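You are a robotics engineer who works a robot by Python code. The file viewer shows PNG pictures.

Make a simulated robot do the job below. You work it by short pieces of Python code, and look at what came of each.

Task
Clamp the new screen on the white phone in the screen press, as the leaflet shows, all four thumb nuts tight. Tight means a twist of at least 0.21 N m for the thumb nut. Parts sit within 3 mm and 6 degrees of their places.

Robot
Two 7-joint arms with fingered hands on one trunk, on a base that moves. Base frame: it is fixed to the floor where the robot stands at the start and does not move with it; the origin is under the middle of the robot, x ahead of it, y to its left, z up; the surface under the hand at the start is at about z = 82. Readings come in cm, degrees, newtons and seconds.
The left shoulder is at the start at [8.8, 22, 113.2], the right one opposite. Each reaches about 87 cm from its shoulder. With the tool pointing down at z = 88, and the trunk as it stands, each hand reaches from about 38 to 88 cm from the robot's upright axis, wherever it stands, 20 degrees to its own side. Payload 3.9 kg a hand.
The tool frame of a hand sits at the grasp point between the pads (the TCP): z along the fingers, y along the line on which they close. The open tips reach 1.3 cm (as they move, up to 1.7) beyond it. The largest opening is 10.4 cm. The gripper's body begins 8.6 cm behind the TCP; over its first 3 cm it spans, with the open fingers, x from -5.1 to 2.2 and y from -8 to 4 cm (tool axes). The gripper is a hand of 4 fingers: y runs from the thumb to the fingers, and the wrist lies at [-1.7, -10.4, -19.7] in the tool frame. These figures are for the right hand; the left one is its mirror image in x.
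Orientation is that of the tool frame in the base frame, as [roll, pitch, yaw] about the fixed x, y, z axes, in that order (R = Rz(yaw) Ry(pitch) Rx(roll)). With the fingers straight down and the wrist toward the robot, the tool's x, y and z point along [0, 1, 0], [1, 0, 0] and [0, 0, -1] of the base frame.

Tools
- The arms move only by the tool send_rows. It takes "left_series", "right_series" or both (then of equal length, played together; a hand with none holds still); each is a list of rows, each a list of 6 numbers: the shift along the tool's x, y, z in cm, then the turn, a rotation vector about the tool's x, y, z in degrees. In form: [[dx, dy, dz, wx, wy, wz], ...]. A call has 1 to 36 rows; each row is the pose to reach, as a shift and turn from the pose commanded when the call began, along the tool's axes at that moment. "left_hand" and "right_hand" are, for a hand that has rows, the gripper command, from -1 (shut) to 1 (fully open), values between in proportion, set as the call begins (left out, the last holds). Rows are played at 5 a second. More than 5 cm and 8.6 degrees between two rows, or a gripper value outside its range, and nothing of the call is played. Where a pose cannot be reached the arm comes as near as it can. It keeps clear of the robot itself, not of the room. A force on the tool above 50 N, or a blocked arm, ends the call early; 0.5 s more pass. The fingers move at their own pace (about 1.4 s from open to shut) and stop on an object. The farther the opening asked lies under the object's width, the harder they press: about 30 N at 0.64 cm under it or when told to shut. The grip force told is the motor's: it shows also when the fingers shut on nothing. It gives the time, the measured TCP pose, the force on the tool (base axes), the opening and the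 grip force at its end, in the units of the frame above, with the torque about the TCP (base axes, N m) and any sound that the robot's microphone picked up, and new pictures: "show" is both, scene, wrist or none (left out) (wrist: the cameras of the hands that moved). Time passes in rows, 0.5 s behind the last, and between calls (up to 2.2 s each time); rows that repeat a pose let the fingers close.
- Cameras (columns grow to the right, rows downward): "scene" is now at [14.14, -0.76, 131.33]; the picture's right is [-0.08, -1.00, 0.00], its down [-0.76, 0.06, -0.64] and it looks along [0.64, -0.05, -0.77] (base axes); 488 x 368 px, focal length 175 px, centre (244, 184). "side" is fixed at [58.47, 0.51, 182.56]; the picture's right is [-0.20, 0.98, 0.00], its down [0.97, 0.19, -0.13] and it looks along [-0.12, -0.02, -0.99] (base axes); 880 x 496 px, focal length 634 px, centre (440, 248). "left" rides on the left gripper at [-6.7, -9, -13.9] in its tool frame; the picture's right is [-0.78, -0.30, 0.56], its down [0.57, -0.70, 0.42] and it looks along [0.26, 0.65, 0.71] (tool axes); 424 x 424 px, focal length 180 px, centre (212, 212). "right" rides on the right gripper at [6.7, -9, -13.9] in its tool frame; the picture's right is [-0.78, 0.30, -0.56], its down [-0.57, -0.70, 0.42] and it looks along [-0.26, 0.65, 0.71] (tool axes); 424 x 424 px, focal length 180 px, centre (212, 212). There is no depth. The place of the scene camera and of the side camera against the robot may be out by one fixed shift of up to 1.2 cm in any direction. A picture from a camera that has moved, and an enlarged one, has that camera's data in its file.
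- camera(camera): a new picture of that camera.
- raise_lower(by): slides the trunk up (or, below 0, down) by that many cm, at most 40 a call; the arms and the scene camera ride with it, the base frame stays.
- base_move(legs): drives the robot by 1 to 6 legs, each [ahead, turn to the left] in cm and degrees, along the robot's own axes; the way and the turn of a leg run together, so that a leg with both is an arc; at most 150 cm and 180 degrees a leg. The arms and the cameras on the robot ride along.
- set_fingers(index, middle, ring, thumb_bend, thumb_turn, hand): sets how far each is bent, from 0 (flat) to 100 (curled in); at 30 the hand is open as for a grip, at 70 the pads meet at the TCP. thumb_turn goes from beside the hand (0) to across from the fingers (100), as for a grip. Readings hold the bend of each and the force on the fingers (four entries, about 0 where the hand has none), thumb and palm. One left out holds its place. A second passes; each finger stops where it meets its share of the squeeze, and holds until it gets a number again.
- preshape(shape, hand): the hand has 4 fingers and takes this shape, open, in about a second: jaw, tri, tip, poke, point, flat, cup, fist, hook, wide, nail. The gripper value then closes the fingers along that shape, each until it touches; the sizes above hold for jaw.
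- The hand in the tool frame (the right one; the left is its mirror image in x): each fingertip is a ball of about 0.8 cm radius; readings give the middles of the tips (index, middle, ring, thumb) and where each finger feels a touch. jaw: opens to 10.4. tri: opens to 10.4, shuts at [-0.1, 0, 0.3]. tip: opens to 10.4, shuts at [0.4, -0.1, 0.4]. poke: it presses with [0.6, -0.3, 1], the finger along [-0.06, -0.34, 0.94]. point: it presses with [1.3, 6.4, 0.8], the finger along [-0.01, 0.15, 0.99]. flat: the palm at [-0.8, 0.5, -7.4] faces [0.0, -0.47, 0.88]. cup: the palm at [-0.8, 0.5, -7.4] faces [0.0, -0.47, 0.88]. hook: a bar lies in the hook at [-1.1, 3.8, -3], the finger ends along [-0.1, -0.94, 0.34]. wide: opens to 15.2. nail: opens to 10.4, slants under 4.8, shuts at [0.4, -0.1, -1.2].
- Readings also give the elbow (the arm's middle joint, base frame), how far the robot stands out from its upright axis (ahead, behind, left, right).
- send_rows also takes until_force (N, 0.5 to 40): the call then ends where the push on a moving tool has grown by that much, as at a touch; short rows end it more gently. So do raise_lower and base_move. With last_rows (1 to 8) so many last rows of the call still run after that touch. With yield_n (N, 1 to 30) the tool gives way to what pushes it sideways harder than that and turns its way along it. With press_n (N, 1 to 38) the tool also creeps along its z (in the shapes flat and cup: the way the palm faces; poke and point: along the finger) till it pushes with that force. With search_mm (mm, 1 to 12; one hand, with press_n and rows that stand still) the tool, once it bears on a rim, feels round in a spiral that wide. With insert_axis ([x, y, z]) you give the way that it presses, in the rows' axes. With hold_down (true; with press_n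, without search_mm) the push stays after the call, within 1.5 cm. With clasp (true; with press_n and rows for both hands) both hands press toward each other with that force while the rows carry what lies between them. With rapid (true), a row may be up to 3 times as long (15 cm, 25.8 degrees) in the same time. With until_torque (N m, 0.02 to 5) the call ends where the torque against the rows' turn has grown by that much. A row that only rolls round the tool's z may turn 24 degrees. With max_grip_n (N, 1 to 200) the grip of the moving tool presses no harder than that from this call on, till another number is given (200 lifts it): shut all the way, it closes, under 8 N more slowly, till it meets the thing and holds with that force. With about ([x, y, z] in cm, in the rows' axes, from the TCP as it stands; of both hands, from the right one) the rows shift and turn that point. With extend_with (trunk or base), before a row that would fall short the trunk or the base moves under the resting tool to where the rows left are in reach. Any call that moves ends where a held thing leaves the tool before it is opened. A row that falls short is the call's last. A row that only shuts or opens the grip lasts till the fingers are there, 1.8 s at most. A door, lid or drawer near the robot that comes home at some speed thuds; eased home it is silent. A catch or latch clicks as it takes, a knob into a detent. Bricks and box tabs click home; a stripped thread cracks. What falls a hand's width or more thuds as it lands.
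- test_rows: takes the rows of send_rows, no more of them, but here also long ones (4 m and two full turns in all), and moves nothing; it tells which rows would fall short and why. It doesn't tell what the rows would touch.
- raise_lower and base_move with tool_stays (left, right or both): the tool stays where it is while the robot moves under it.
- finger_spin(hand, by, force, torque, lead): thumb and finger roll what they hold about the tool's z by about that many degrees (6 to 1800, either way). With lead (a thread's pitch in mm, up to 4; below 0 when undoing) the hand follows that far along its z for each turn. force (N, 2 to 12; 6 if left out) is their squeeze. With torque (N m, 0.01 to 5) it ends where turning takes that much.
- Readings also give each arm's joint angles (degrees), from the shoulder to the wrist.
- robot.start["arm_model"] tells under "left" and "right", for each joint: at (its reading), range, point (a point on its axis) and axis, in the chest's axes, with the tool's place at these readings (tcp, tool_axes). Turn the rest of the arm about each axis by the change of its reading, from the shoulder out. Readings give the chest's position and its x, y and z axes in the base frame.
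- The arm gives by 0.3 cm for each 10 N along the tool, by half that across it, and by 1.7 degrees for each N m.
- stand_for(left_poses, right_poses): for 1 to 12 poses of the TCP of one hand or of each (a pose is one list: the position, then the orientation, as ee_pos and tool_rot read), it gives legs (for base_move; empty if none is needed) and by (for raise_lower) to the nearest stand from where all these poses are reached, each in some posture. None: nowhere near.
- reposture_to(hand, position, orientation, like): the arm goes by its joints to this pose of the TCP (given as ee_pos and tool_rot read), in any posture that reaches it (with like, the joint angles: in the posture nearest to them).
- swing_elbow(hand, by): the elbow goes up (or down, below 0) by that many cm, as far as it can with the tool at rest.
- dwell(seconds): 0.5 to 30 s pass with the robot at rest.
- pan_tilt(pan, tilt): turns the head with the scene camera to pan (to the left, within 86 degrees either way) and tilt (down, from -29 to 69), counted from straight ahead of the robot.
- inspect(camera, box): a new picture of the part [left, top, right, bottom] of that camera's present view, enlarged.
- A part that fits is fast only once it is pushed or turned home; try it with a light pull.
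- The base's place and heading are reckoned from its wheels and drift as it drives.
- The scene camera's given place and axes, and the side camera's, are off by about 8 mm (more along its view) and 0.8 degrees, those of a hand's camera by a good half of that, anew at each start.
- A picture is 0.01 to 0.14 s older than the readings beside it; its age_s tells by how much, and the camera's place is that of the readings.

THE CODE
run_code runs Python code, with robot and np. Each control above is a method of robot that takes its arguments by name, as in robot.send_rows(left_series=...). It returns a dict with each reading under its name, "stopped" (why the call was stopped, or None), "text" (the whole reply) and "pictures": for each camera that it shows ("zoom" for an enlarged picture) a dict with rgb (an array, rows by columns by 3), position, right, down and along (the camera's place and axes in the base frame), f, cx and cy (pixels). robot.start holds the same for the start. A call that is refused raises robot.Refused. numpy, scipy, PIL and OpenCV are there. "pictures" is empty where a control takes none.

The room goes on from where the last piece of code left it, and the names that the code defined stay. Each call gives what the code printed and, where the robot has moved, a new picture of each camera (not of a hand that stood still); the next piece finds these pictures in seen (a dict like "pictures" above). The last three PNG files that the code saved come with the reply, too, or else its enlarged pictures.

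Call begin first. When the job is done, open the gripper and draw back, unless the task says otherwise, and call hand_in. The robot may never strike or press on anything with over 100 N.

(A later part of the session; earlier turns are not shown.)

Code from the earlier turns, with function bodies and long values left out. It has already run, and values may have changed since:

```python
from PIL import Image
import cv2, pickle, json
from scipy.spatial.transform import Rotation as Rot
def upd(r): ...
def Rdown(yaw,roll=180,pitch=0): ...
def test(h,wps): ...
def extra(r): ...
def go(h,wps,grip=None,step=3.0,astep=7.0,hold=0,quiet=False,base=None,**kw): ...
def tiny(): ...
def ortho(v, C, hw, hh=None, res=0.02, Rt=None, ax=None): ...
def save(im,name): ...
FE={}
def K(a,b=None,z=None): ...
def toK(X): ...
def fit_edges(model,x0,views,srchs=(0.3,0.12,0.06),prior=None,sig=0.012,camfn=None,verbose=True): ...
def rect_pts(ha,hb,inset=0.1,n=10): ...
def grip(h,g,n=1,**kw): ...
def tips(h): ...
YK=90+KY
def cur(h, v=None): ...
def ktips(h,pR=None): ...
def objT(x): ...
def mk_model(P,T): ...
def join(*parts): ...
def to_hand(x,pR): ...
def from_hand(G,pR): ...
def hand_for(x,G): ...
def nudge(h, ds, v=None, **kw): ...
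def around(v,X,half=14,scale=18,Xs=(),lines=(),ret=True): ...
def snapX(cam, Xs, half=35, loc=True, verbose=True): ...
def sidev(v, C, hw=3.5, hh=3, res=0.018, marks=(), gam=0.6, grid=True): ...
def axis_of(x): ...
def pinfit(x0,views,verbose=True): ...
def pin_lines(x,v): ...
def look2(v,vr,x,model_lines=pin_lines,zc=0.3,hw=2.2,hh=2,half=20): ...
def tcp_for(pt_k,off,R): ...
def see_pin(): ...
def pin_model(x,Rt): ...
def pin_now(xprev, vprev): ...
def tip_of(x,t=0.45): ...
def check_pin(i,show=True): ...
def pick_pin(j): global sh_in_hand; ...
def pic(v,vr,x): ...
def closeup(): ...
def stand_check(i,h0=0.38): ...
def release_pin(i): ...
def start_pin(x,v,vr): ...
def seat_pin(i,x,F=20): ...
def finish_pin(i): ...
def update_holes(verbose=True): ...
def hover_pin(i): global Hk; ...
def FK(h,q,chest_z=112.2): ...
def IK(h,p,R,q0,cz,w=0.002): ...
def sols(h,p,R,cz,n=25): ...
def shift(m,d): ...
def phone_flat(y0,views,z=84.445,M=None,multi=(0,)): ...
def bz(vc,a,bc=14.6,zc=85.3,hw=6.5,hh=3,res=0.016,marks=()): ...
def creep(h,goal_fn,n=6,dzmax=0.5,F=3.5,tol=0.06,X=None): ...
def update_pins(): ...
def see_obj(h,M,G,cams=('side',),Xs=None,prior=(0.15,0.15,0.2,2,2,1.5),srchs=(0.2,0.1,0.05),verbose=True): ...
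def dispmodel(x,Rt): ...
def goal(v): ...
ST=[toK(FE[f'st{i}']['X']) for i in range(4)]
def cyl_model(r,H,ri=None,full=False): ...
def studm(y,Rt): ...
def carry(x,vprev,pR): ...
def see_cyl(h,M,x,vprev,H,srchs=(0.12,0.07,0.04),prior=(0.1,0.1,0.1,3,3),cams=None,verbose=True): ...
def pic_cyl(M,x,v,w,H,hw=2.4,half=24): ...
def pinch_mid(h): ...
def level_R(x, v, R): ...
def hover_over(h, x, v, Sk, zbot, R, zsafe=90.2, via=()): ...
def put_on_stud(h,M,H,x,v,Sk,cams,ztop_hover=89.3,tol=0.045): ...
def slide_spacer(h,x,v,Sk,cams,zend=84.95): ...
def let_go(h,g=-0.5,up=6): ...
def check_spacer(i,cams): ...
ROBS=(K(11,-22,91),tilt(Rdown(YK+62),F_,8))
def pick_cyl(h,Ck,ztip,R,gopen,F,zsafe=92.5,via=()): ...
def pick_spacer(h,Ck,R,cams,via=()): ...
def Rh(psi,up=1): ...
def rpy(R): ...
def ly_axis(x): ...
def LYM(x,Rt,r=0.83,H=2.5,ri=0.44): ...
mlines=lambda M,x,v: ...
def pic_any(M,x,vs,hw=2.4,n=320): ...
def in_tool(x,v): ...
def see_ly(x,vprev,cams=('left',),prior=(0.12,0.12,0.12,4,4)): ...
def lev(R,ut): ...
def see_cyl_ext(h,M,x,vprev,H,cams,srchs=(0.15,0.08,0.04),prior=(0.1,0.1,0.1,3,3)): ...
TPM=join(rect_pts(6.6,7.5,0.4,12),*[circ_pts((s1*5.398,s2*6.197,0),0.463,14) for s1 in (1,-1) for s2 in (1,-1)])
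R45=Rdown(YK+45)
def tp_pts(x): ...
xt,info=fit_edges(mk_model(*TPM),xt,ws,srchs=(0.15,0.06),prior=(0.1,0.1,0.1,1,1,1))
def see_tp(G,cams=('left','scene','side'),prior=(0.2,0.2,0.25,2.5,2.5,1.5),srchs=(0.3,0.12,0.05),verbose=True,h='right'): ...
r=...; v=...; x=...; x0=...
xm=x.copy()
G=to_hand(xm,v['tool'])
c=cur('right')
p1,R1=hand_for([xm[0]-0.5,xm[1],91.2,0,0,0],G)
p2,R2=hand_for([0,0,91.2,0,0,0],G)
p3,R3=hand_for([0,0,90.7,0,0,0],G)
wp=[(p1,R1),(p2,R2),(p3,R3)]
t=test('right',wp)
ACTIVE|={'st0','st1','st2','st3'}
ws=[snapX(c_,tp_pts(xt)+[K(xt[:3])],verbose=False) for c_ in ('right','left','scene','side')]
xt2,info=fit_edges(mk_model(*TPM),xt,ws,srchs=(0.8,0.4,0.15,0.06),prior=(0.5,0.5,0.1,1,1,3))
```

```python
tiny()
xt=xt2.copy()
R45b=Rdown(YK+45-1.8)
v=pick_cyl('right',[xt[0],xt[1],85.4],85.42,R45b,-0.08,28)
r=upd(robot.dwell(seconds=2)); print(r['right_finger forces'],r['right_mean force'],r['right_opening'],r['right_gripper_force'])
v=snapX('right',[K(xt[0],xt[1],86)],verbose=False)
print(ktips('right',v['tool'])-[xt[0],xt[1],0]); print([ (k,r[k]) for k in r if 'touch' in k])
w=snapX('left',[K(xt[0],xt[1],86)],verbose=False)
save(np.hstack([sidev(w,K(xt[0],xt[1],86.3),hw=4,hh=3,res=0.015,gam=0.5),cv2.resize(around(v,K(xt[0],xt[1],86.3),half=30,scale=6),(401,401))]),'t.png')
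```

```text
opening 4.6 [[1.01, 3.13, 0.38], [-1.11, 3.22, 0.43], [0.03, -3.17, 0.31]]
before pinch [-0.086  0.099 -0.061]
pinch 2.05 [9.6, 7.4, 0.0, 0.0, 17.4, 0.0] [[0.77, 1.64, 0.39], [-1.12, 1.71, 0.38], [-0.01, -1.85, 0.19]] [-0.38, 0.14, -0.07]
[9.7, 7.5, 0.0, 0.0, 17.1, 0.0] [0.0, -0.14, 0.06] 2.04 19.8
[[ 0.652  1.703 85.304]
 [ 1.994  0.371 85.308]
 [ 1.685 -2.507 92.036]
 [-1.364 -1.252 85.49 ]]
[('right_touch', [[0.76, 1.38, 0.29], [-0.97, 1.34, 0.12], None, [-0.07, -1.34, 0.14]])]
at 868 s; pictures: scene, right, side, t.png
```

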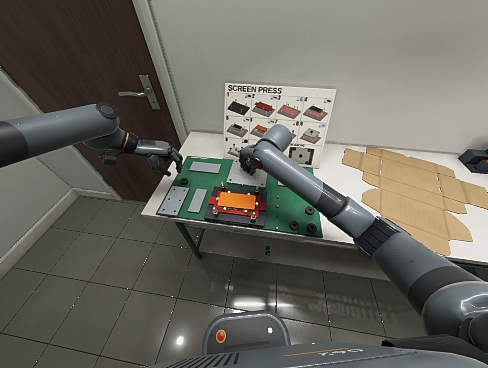

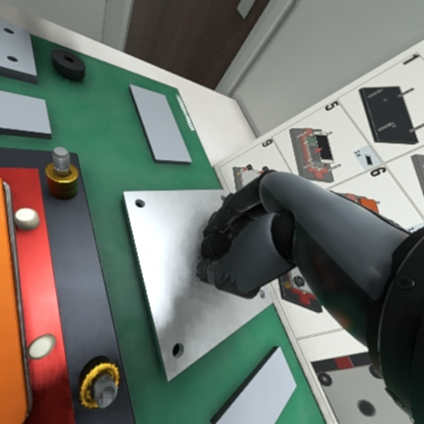

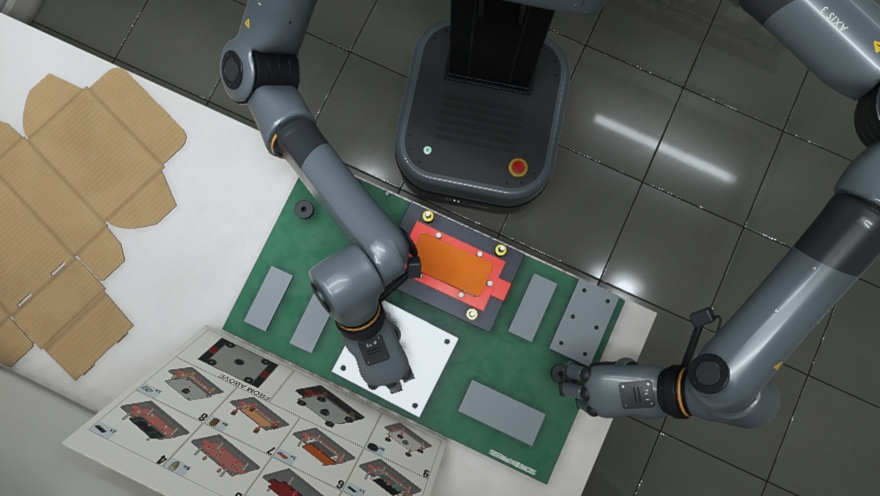

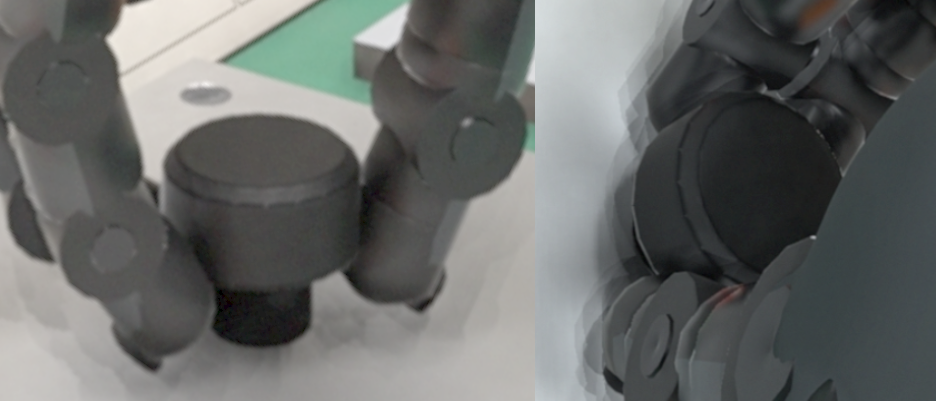

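```python
tiny()
G=to_hand(xt,cur('right'))
x,v,ws,x0=see_tp(G); G=to_hand(x,v['tool'])
def rep(r): print(r['stopped'],r['right_finger forces'],r.get('right_mean force'),r['right_opening'],r['right_gripper_force'],tips('right')[[0,1,3]].tolist())
r=nudge('right',[[0,0,0.6]],step=0.12,hold=4,quiet=True); rep(r)
x,v,ws,x0=see_tp(G); print('drift',x-x0); G=to_hand(x,v['tool'])
if not r['stopped']:
  for k in range(2):
    r=nudge('right',[[0,0,0.8],[0,0,0],[0,0,0.8],[0,0,0],[-0.6,0,0],[0,0,0],[0,0.6,0],[0,0,0]],step=0.4,hold=4,quiet=True); rep(r)
    if r['stopped']: break
    x,v,ws,x0=see_tp(G); print('drift',x-x0); G=to_hand(x,v['tool'])
```

```text
fit [15.935 -1.831 84.462 -0.058 -0.411 -2.022] n 348 inl 0.87 med 0.007
None [18.2, 12.6, 0.0, 0.1, 26.1, 0.1] [0.21, 0.0, -4.45] 1.88 28.1 [[0.77, 1.64, 0.39], [-1.09, 1.62, 0.3], [-0.01, -1.83, 0.26]]
fit [15.987 -1.762 85.237 -1.502 -1.67  -2.671] n 350 inl 0.89 med 0.007
drift [ 0.049  0.013  0.039 -1.402 -1.261 -0.657]
None [18.2, 13.0, 0.0, 0.1, 26.6, 0.1] [-0.19, 0.2, -4.39] 1.87 28.3 [[0.77, 1.64, 0.39], [-1.09, 1.62, 0.3], [-0.01, -1.83, 0.26]]
fit [16.034 -1.783 85.227 -1.538 -1.732 -2.422] n 351 inl 0.90 med 0.007
drift [ 0.002 -0.011 -0.001 -0.035 -0.067  0.255]
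None [18.0, 14.0, 0.0, 0.1, 26.7, 0.0] [0.05, -0.01, -4.47] 1.86 28.2 [[0.77, 1.64, 0.39], [-1.09, 1.62, 0.3], [-0.01, -1.83, 0.26]]
fit [16.042 -1.789 85.133 -1.392 -1.583 -2.194] n 348 inl 0.90 med 0.007
drift [0.008 0.    0.007 0.113 0.152 0.241]
at 878 s; pictures: scene, right, side, t.png
```

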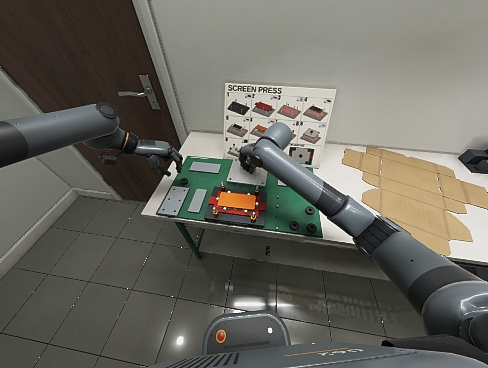

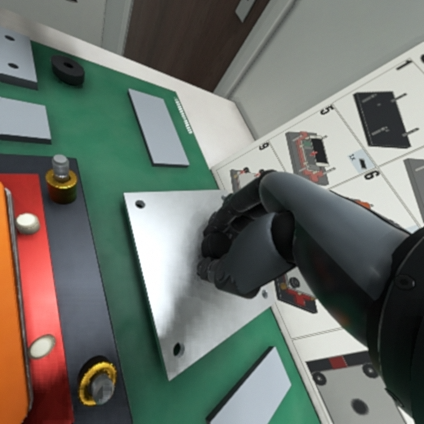

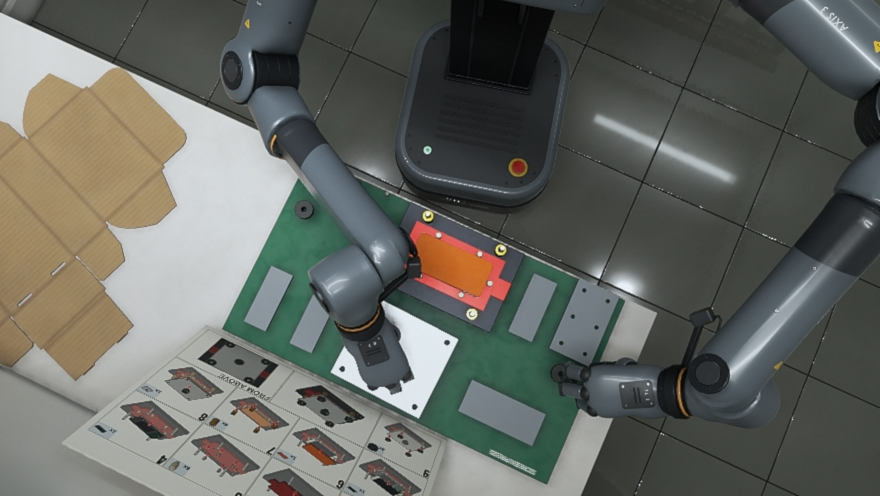

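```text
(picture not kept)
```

```python
tiny()
c=cur('right')
p1,R1=hand_for([15.9,-1.8,86.0,0,0,0],G); p2,R2=hand_for([15.6,-1.8,90.7,0,0,0],G)
r=go('right',[(p1,R1),(p2,R2)],base=c,step=0.22,astep=0.6,hold=3,quiet=True); rep(r)
if not r['stopped']:
    x,v,ws,x0=see_tp(G); print('drift',x-x0); G=to_hand(x,v['tool'])
```

```text
None [18.5, 14.7, 0.0, 0.0, 27.1, 0.0] [0.08, -0.01, -4.37] 1.86 28.2 [[0.77, 1.64, 0.39], [-1.09, 1.62, 0.3], [-0.01, -1.83, 0.26]]
fit [15.526 -1.885 90.775 -0.176  0.265  0.063] n 364 inl 0.89 med 0.009
drift [-0.    -0.02   0.001  0.06  -0.021 -0.017]
at 885 s; pictures: scene, right, side, t.png
```

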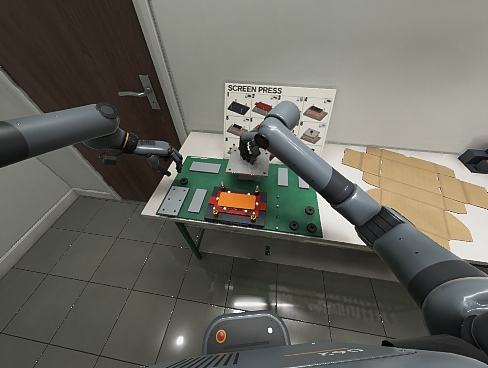

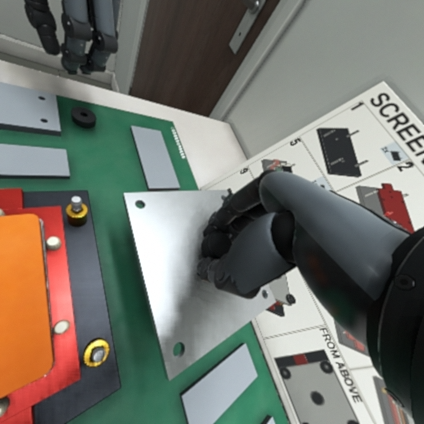

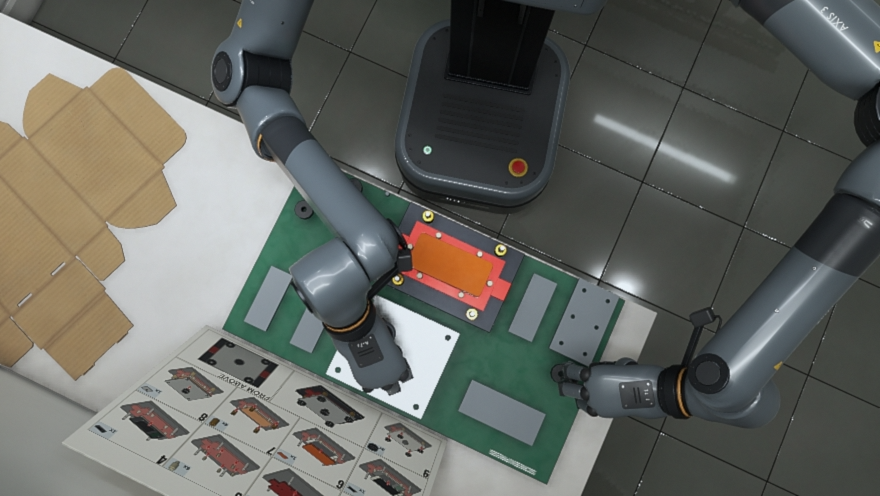

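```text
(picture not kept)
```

```python
tiny()
c=cur('right')
p2,R2=hand_for([0,0,90.8,0,0,0],G)
n=32; ts=(1-np.cos(np.linspace(0,np.pi,n+1)[1:]))/2
rv=Rot.from_matrix(R2@c[1].T).as_rotvec()
wp=[(c[0]+(p2-c[0])*t,Rot.from_rotvec(rv*t).as_matrix()@c[1]) for t in ts]
t=test('right',wp[3::4]); assert t.startswith('every'),t
r=go('right',wp,base=c,step=1.5,hold=3,quiet=True); rep(r); print(r['right_joint angles'])
ACTIVE-={'st0','st1','st2','st3'}
if not r['stopped']:
    x,v,ws,x0=see_tp(G); print('drift',x-x0,len(v.get('loc',{})),[len(w.get('loc',{})) for w in ws]); G=to_hand(x,v['tool'])
    save(np.hstack([cv2.resize(around(w,K(0,0,89),half=hf,scale=6),(600,600)) for w,hf in ((ws[0],62),(ws[2],75))]),'t.png')
```

```text
None [19.9, 17.5, 0.0, 0.1, 30.6, 0.1] [0.19, -0.11, -4.3] 1.91 27.7 [[0.71, 1.6, 0.28], [-1.09, 1.62, 0.3], [0.07, -1.86, 0.23]]
[30.3, 28.6, -41.8, 127.5, 27.8, -89.3, 35.4]
fit [-0.159  0.06  90.777  0.938  0.012 -0.962] n 331 inl 0.88 med 0.010
drift [-0.022 -0.027  0.012  0.976  0.333 -1.113] 3 [2, 2, 0]
at 892 s; pictures: scene, right, side, t.png
```

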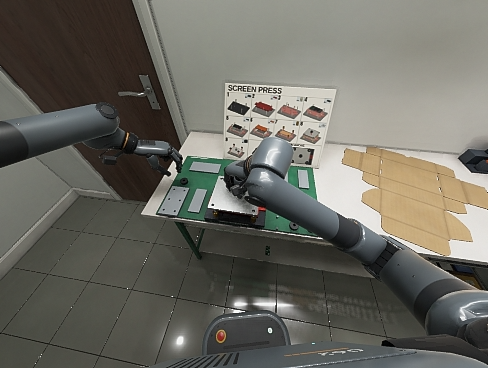

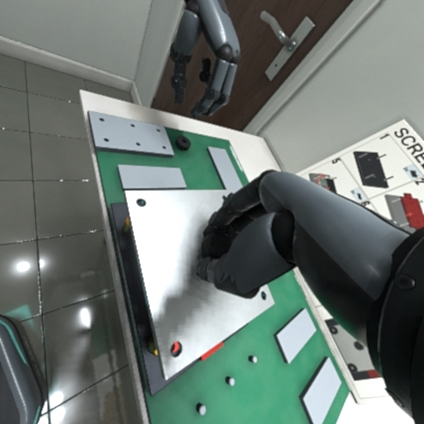

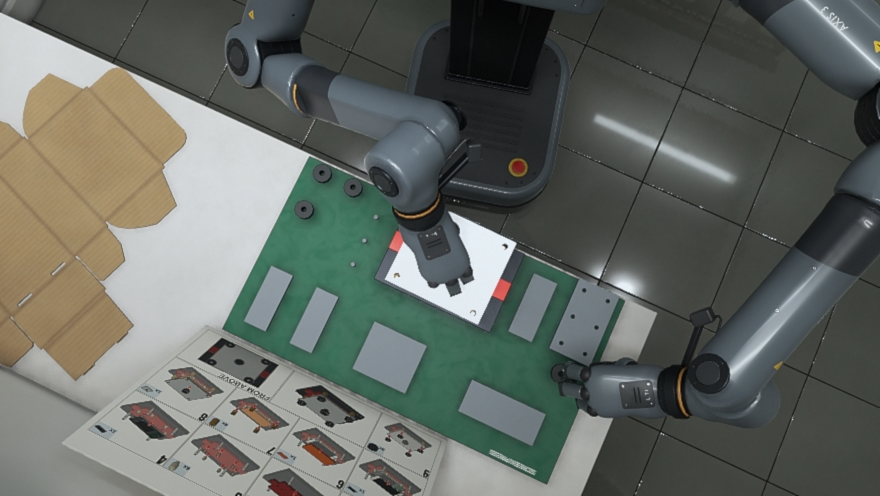

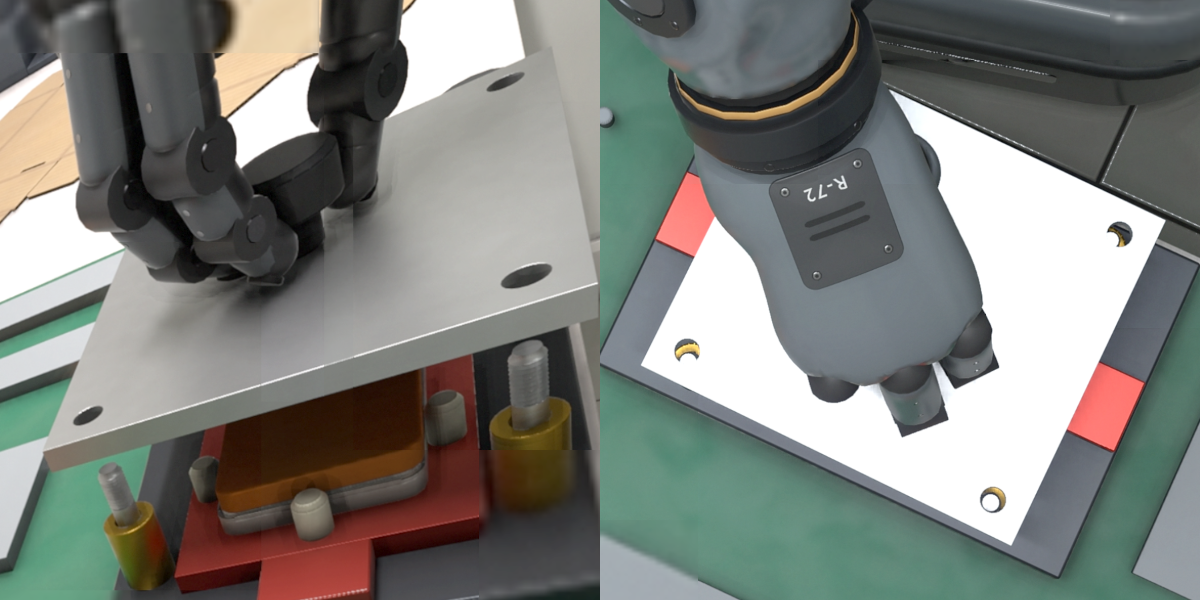

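```python
tiny()
def hole_err(x):
    R,t=objT(x); return np.array([toK(t+R@np.array([s1*5.398,s2*6.197,-0.8]))-[s1*5.398,s2*6.197,88.985] for s1,s2 in ((1,1),(1,-1),(-1,1),(-1,-1))])
def tp_step(x,v,tg,gain=0.65,gz=0.8,**kw):
    xg=x+(np.array(tg,float)-x)*[gain,gain,gz,0.8,0.8,0.8]
    G=to_hand(x,v['tool']); p,R=hand_for(xg,G)
    r=go('right',[(p,R)],base=v['tool'],hold=2,quiet=True,**kw)
    return r,G
ACTIVE|={'st0','st2'}
for k in range(8):
    r,G=tp_step(x,v,[0,0,90.12,0,0,0],step=0.25,astep=0.6,until_force=3)
    x,v,ws,x0=see_tp(G,verbose=False); he=hole_err(x)
    print(x,'max lat %.3f'%np.hypot(he[:,0],he[:,1]).max(),'gap',he[:,2].min().round(2),r['stopped'] is not None,r['right_finger forces'],[len(w.get('loc',{})) for w in [v]+ws])
    if np.hypot(he[:,0],he[:,1]).max()<0.075 and x[2]<90.25: break
save(np.hstack([cv2.resize(around(ws[2],K(ST[i])+[0,0,0.6],half=12,scale=12),(300,300)) for i in (0,1,2)]+[cv2.resize(around(ws[0],K(ST[2]),half=25,scale=6),(300,300))]),'t.png')
```

```text
[-0.035 -0.123 90.276  0.452 -0.004 -0.454] max lat 0.180 gap 0.44 False [20.1, 17.6, 0.1, 0.0, 30.5, 0.0] [3, 1, 3, 0]
[ 0.069 -0.072 90.123 -0.089 -0.061  0.045] max lat 0.108 gap 0.32 False [19.9, 17.7, 0.0, 0.1, 30.5, 0.1] [3, 1, 3, 0]
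[ 0.062  0.005 90.146  0.191  0.26   2.466] max lat 0.404 gap 0.32 False [20.7, 20.4, 0.0, 0.0, 29.0, 0.0] [3, 1, 3, 0]
[ 0.027 -0.078 90.085  0.086  0.355  0.084] max lat 0.090 gap 0.26 False [21.0, 19.9, 0.1, 0.1, 29.4, 0.0] [3, 1, 3, 0]
[-0.017  0.033 90.115  0.083 -0.139 -0.187] max lat 0.062 gap 0.31 False [21.3, 19.7, 0.0, 0.0, 29.4, 0.1] [3, 1, 2, 0]
at 897 s; pictures: scene, right, side, t.png
```

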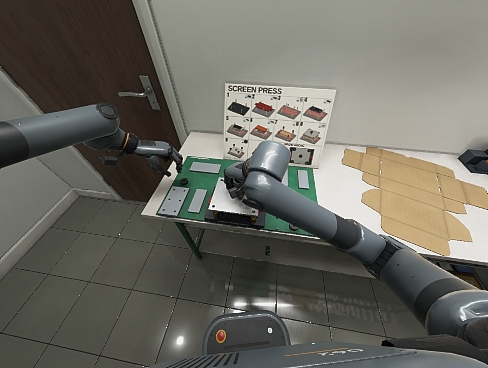

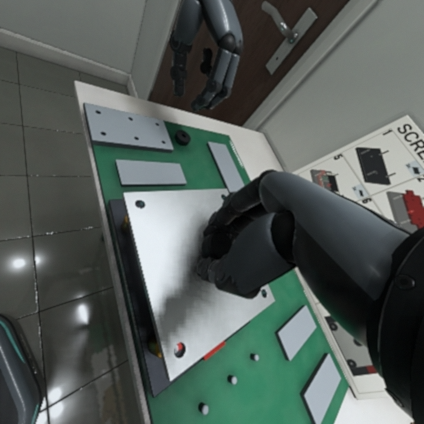

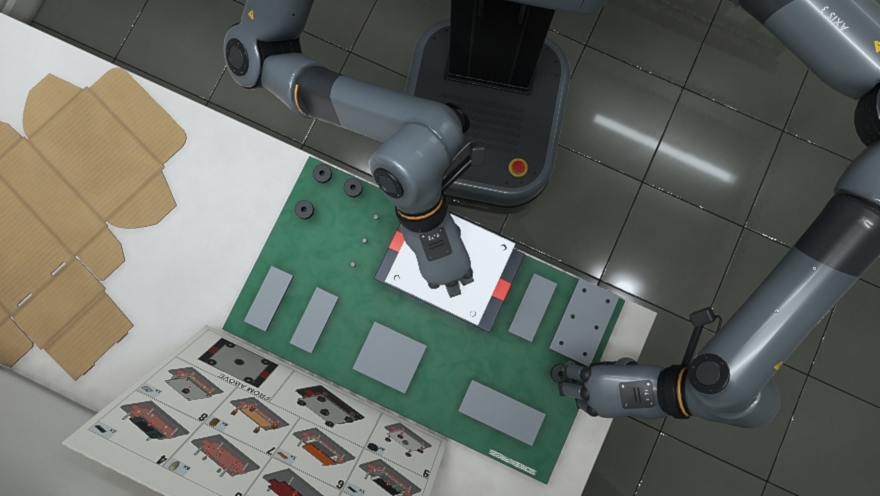

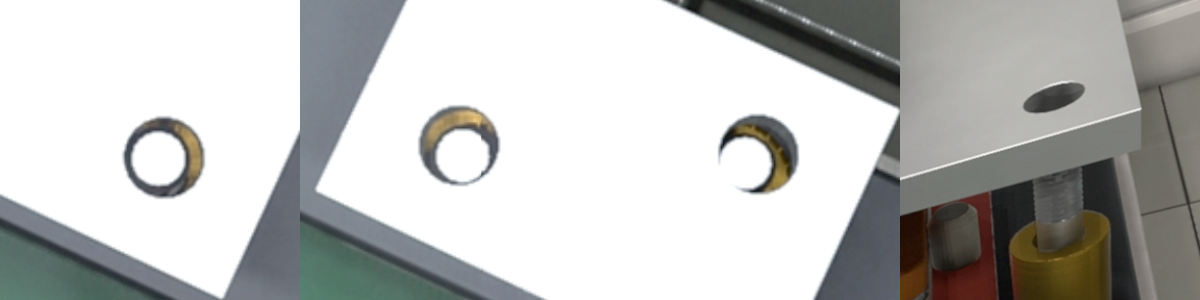

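```python
tiny()
ACTIVE-={'st0','st2'}
G=to_hand(x,v['tool'])
r=nudge('right',[[0.01,-0.02,-0.9]],step=0.1,hold=1,until_force=3,quiet=True); rep(r); print(r['right_ft_force'],r['right_torque'])
x,v,ws,x0=see_tp(G); print(hole_err(x))
save(np.hstack([cv2.resize(around(ws[2],K(ST[i])+[0,0,0.3],half=12,scale=12),(300,300)) for i in (0,1,2)]+[cv2.resize(around(ws[0],K(ST[2]),half=25,scale=6),(300,300))]),'t.png')
```

```text
stopped in row 7 (right hand): the force on the tool changed by as much as was asked; the commanded pose now lies on the row's line, as far along as the tool got [22.0, 19.9, 0.1, 0.1, 31.3, 0.1] None 1.89 28.0 [[0.71, 1.6, 0.28], [-1.09, 1.62, 0.3], [0.01, -1.82, 0.17]]
[0.6, -0.8, -2.9] [-0.05, 0.06, 0.05]
fit [-0.063  0.046 89.777 -0.023 -0.177 -1.043] n 340 inl 0.91 med 0.007
[[ 0.051 -0.054  0.006]
 [-0.174 -0.052  0.011]
 [ 0.053  0.143 -0.027]
 [-0.172  0.145 -0.022]]
at 899 s; pictures: scene, right, side, t.png
```

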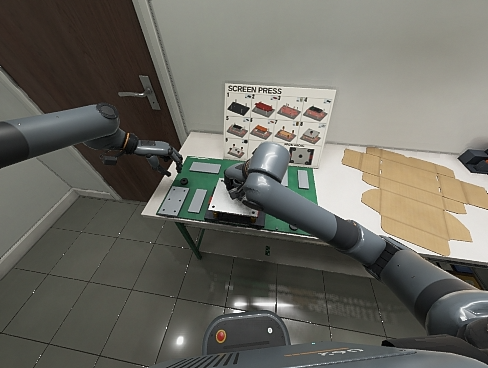

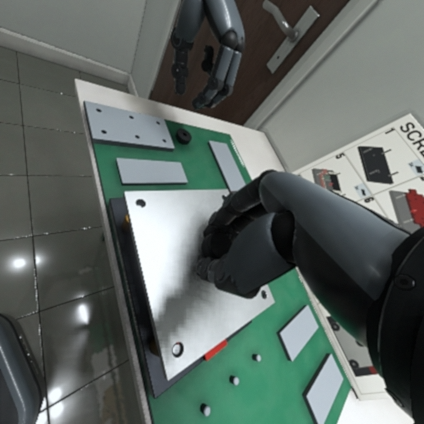

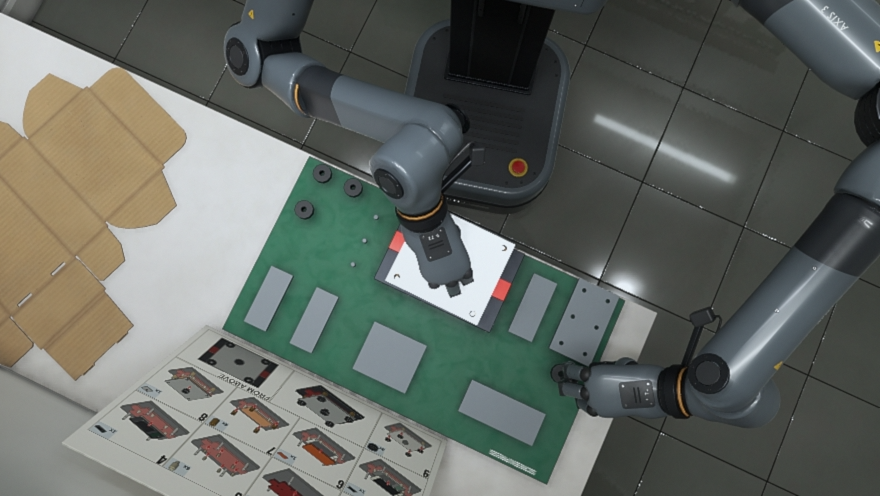

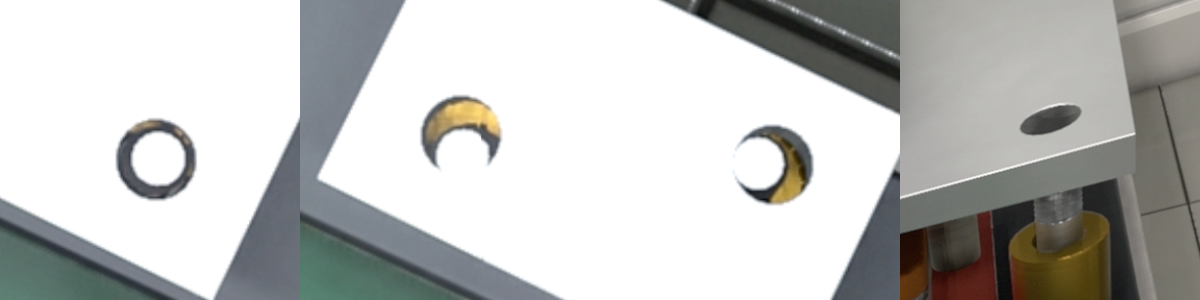

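```python
tiny()
for k in range(7):
    fz=upd(robot.dwell(seconds=0.5))['right_mean force'][2]
    dz=-0.12 if fz<-3.2 else (0 if fz<0 else 0.05)
    G=to_hand(x,v['tool']); xg=x*[0.3,0.3,1,0.5,0.5,0.1]; xg[2]=x[2]+dz
    p,R=hand_for(xg,G)
    r=go('right',[(p,R)],base=v['tool'],hold=2,quiet=True,step=0.1,astep=0.4,until_force=5)
    x,v,ws,x0=see_tp(G,verbose=False); he=hole_err(x)
    print(round(fz,1),x,'max lat %.3f'%np.hypot(he[:,0],he[:,1]).max(),'gap',he[:,2].round(2),r['stopped'] is not None,r.get('right_mean force'),r['right_finger forces'])
    if he[:,2].max()<-0.12: break
save(np.hstack([cv2.resize(around(ws[2],K(ST[i])+[0,0,0.3],half=12,scale=12),(300,300)) for i in (0,1,2)]+[cv2.resize(around(ws[0],K(ST[2]),half=25,scale=6),(300,300))]),'t.png')
```

```text
-2.5 [-0.032  0.071 89.802 -0.099 -0.198 -0.971] max lat 0.210 gap [ 0.03  0.05 -0.01  0.01] False [0.23, 0.22, -4.42] [22.5, 19.5, 0.0, 0.0, 30.0, 0.0]
-4.2 [-0.04  -0.017 89.651 -0.13  -0.088 -0.042] max lat 0.049 gap [-0.14 -0.11 -0.16 -0.13] False [0.17, -0.28, -4.26] [22.6, 19.6, 0.1, 0.0, 30.0, 0.0]
-4.2 [-0.031 -0.003 89.5   -0.153 -0.066 -0.054] max lat 0.037 gap [-0.3  -0.26 -0.31 -0.27] False [-0.47, -0.26, -3.93] [22.7, 19.6, 0.1, 0.1, 30.0, 0.0]
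at 904 s; pictures: scene, side, t.png
```

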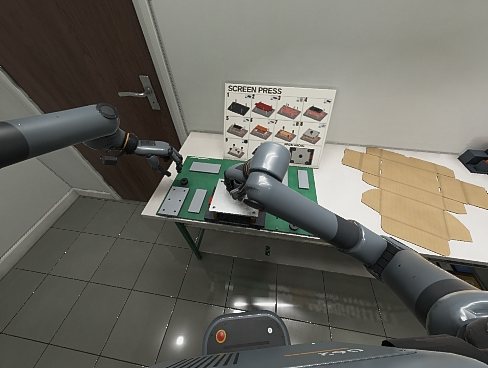

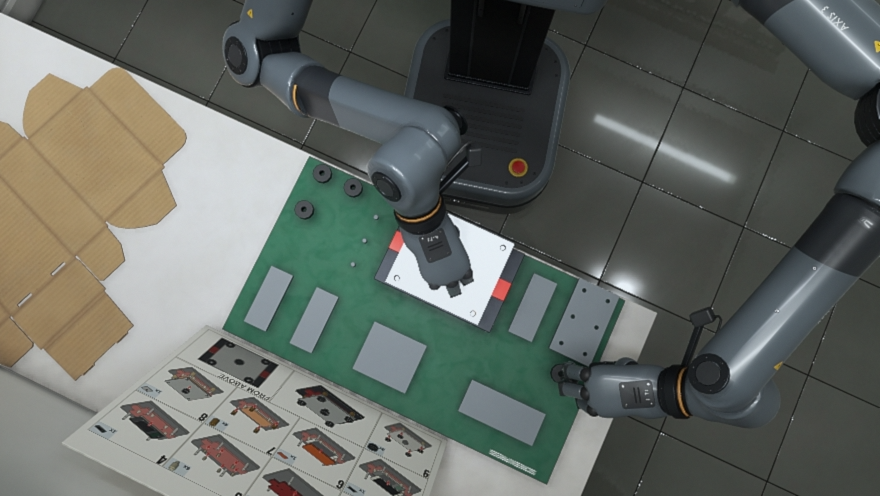

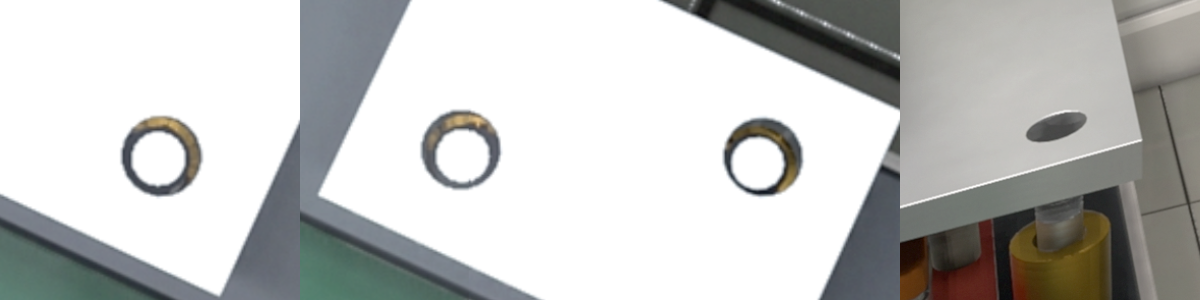

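```python
tiny()
for k in range(4):
    G=to_hand(x,v['tool']); dz=x[2]-87.66
    r=nudge('right',[[-0.3*x[0],-0.3*x[1],-min(dz,1.0)]],step=0.1,hold=2,until_force=4,quiet=True); extra(r)
    x,v,ws,x0=see_tp(G,verbose=False)
    print(x,r['stopped'] is not None,r['right_ft_force'],r['right_finger forces'])
    if x[2]<87.8: break
save(np.hstack([cv2.resize(around(ws[2],K(ST[i])+[0,0,-1],half=12,scale=12),(300,300)) for i in (0,1,2)]+[cv2.resize(around(ws[0],K(ST[2])+[0,0,-1.5],half=25,scale=6),(300,300))]),'t.png')
```

```text
>> right joints allow a turn about the tool's z of: [50.0, -220.0]
[ 0.086  0.091 88.499 -0.267 -0.103 -0.001] False [-0.2, -1.1, -4.6] [22.8, 19.9, 0.0, 0.0, 30.3, 0.0]
   >> right joints allow a turn about the tool's z of: [50.0, -220.0] | stopped in row 10 (right hand): the force on the tool changed by as much as was asked; the commanded pose now lies on the row's line, as far along as the tool got
[ 0.059 -0.051 87.796  0.192 -0.094  0.264] True [-0.1, 0.8, -4.0] [23.9, 20.7, 0.0, 0.0, 30.0, 0.0]
at 909 s; pictures: scene, right, side, t.png
```

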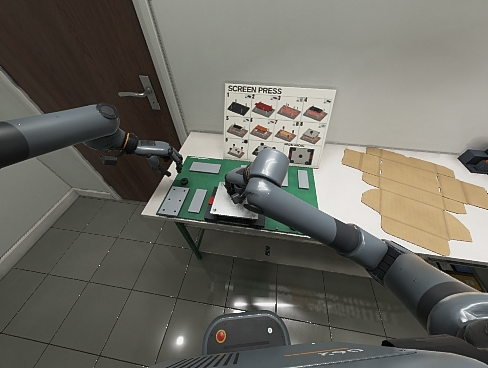

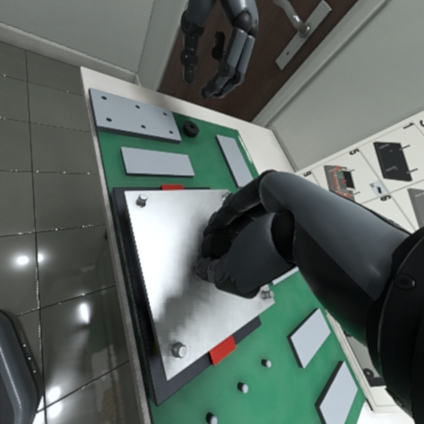

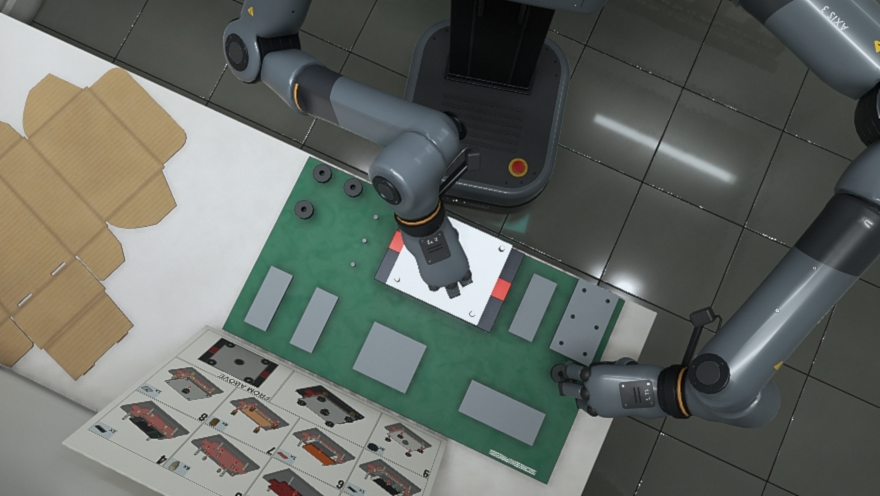

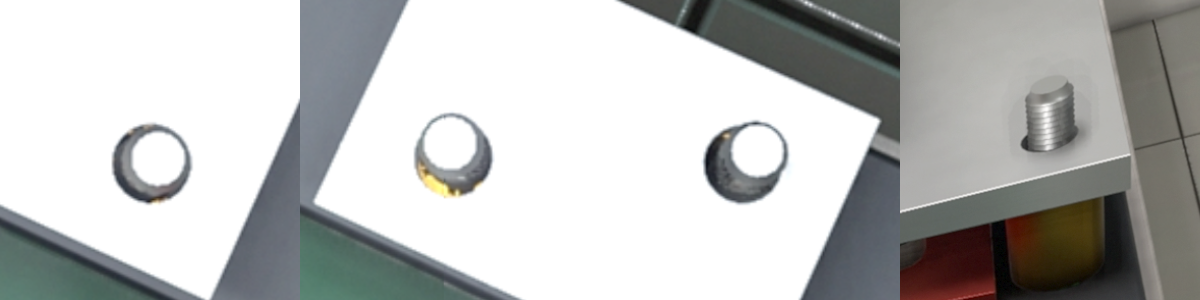

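```python
tiny()
for k in range(3):
    fz=upd(robot.dwell(seconds=0.5))['right_mean force'][2]; print(fz)
    if fz>-2: break
    r=nudge('right',[[-0.02,0.02,-0.1]],step=0.04,hold=1,until_force=6,quiet=True)
r=grip('right',-0.1,6); extra(r); print(r['right_opening'],r['right_finger forces'],r['right_mean force'])
r=nudge('right',[[0,0,1],[0,0,6]],step=0.6,hold=1,until_force=4,quiet=True); print('up',r['stopped'])
c=cur('right'); wp=[(K(4,-12,96),R45),(K(10,-21,94),ROBS[1]),ROBS]
t=test('right',wp); assert t.startswith('every'),t
r=go('right',wp,base=c,hold=2,quiet=True)
ACTIVE|={'st0','st1','st2','st3'}
xp=np.array([0,0,87.74,0,0,0.])
ws=[snapX(c_,tp_pts(xp)) for c_ in ('right','left','scene','side')]
xp,info=fit_edges(mk_model(*rect_pts(6.6,7.5,0.4,14)),xp,ws,srchs=(0.15,0.06),prior=(0.1,0.1,0.1,1,1,1))
save(np.vstack([np.hstack([cv2.resize(around(w,K(0,0,87),half=hf,scale=6),(600,600)) for w,hf in pr]) for pr in (((ws[0],70),(ws[1],70)),((ws[2],42),(ws[3],75)))]),'t.png')
```

```text
-4.6
-2.63
2.26
   >> right joints allow a turn about the tool's z of: [50.0, -220.0]
4.79 [0.1, 2.4, 0.0, 0.0, 0.0, 0.0] [0.07, 0.22, 1.52]
up None
  loc right: n=5 med=0.006 max=0.024 shift [-0.059 -0.064 -0.024  0.026  0.037  0.015]
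  loc left: n=2 med=0.054 max=0.106 shift [-0.035 -0.04  -0.006  0.053 -0.007 -0.039]
  loc scene: n=9 med=0.006 max=0.012 shift [-0.004 -0.008 -0.01  -0.018  0.004  0.03 ]
fit [-0.025 -0.026 87.752 -0.002 -0.02   0.435] n 222 inl 0.93 med 0.008
at 922 s; pictures: scene, right, side, t.png
```

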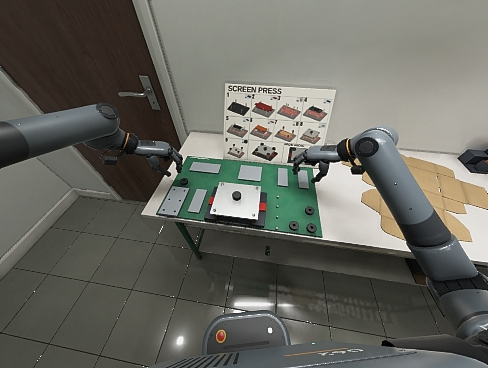

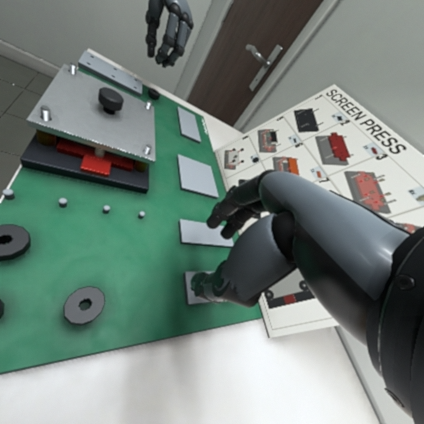

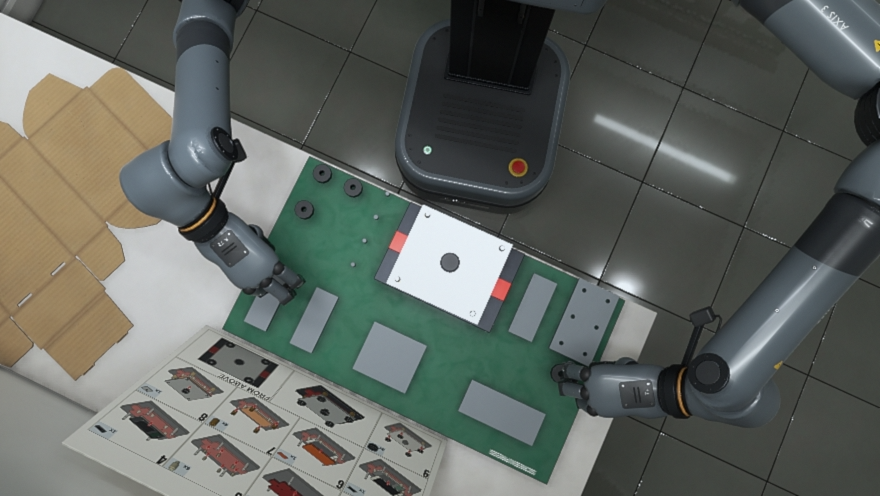

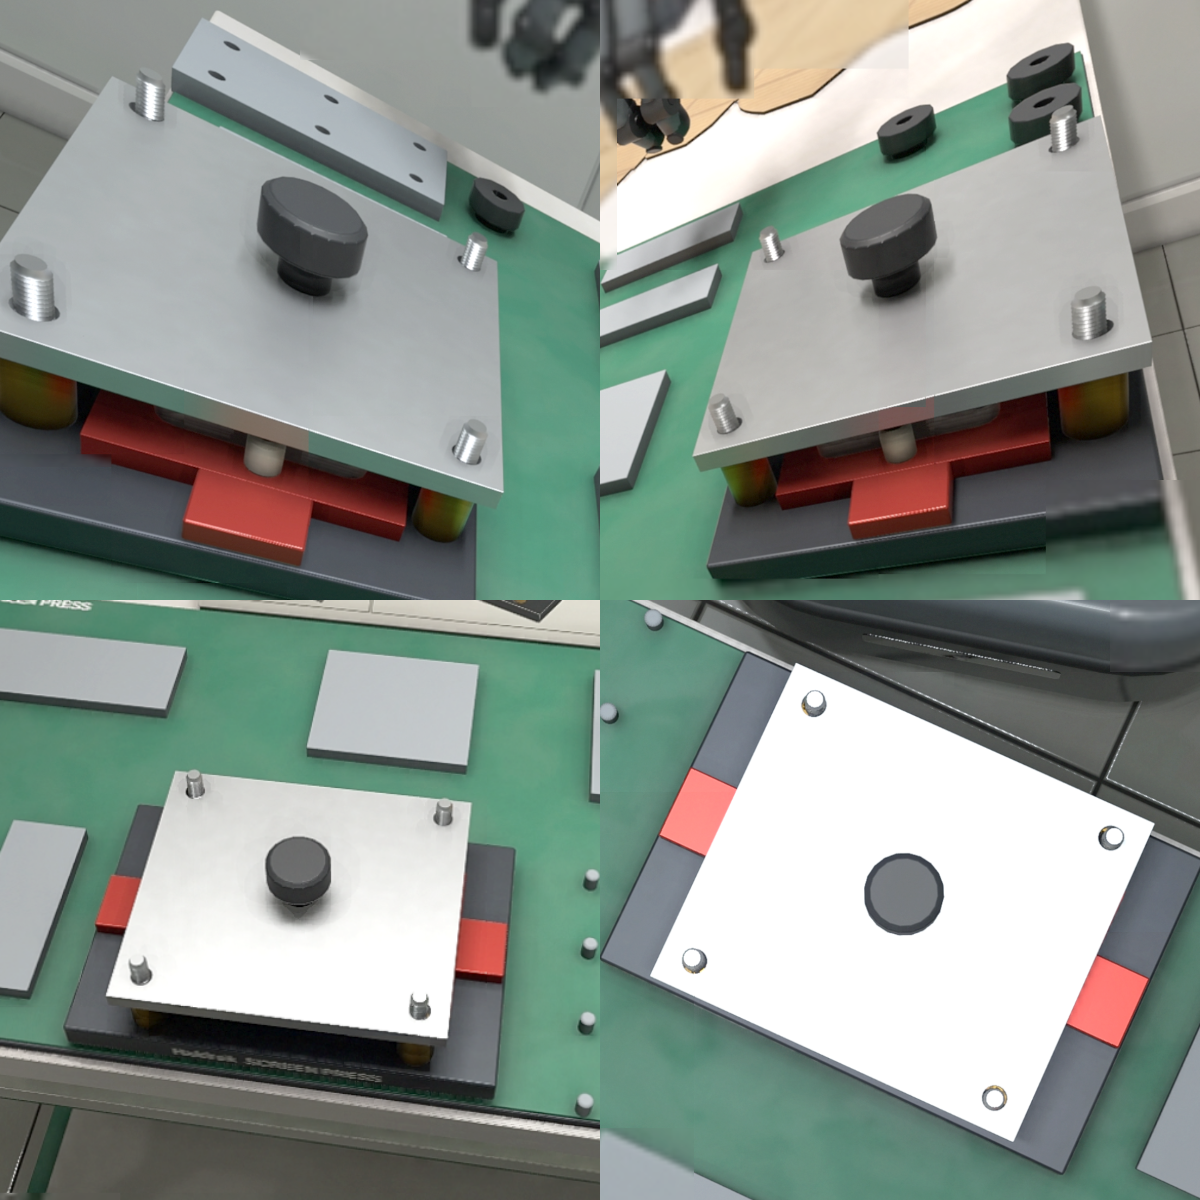

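```python
tiny()
NU={i:toK(FE['nut%d'%i]['X']) for i in range(4)}
vr=snapX('right',[K(NU[i]) for i in (1,2,3)]); vl=snapX('left',[K(NU[i]) for i in (0,1,2,3)]); vsd=snapX('side',[K(NU[i]) for i in (0,1,2,3)]); vsc=snapX('scene',[K(NU[i]) for i in (0,1,2,3)])
row1=np.hstack([sidev(w,K(NU[i][0],NU[i][1],83.8),hw=2.25,hh=2.25,res=0.015,gam=0.45)[:300,:300] for w,i in ((vl,1),(vl,0),(vr,1),(vsc,3))])
row2=np.hstack([(255*(np.clip(ortho(vsd,K(NU[i][0],NU[i][1],84.45),2.25,res=0.015)[0],0,255)/255)**0.45)[:300,:300] for i in range(4)])
save(np.vstack([row1,row2]),'t.png')
z=robot.inspect(camera='scene',box=[222,136,310,168])['pictures']['zoom']['rgb']; Image.fromarray(z).resize((z.shape[1]*2,z.shape[0]*2),Image.LANCZOS).save('u.png')
z=robot.inspect(camera='side',box=[280,375,450,496])['pictures']['zoom']['rgb']; Image.fromarray(z[::-1,::-1]).save('w.png')
```

```text
loc right: n=6 med=0.008 max=0.025 shift [-0.055 -0.062 -0.028  0.024  0.035  0.021]
  loc left: n=3 med=0.009 max=0.098 shift [-0.01  -0.038  0.003  0.046 -0.009 -0.077]
  loc scene: n=12 med=0.006 max=0.023 shift [-0.005 -0.008 -0.019 -0.015  0.006  0.005]
at 922 s; pictures: t.png, u.png, w.png
```

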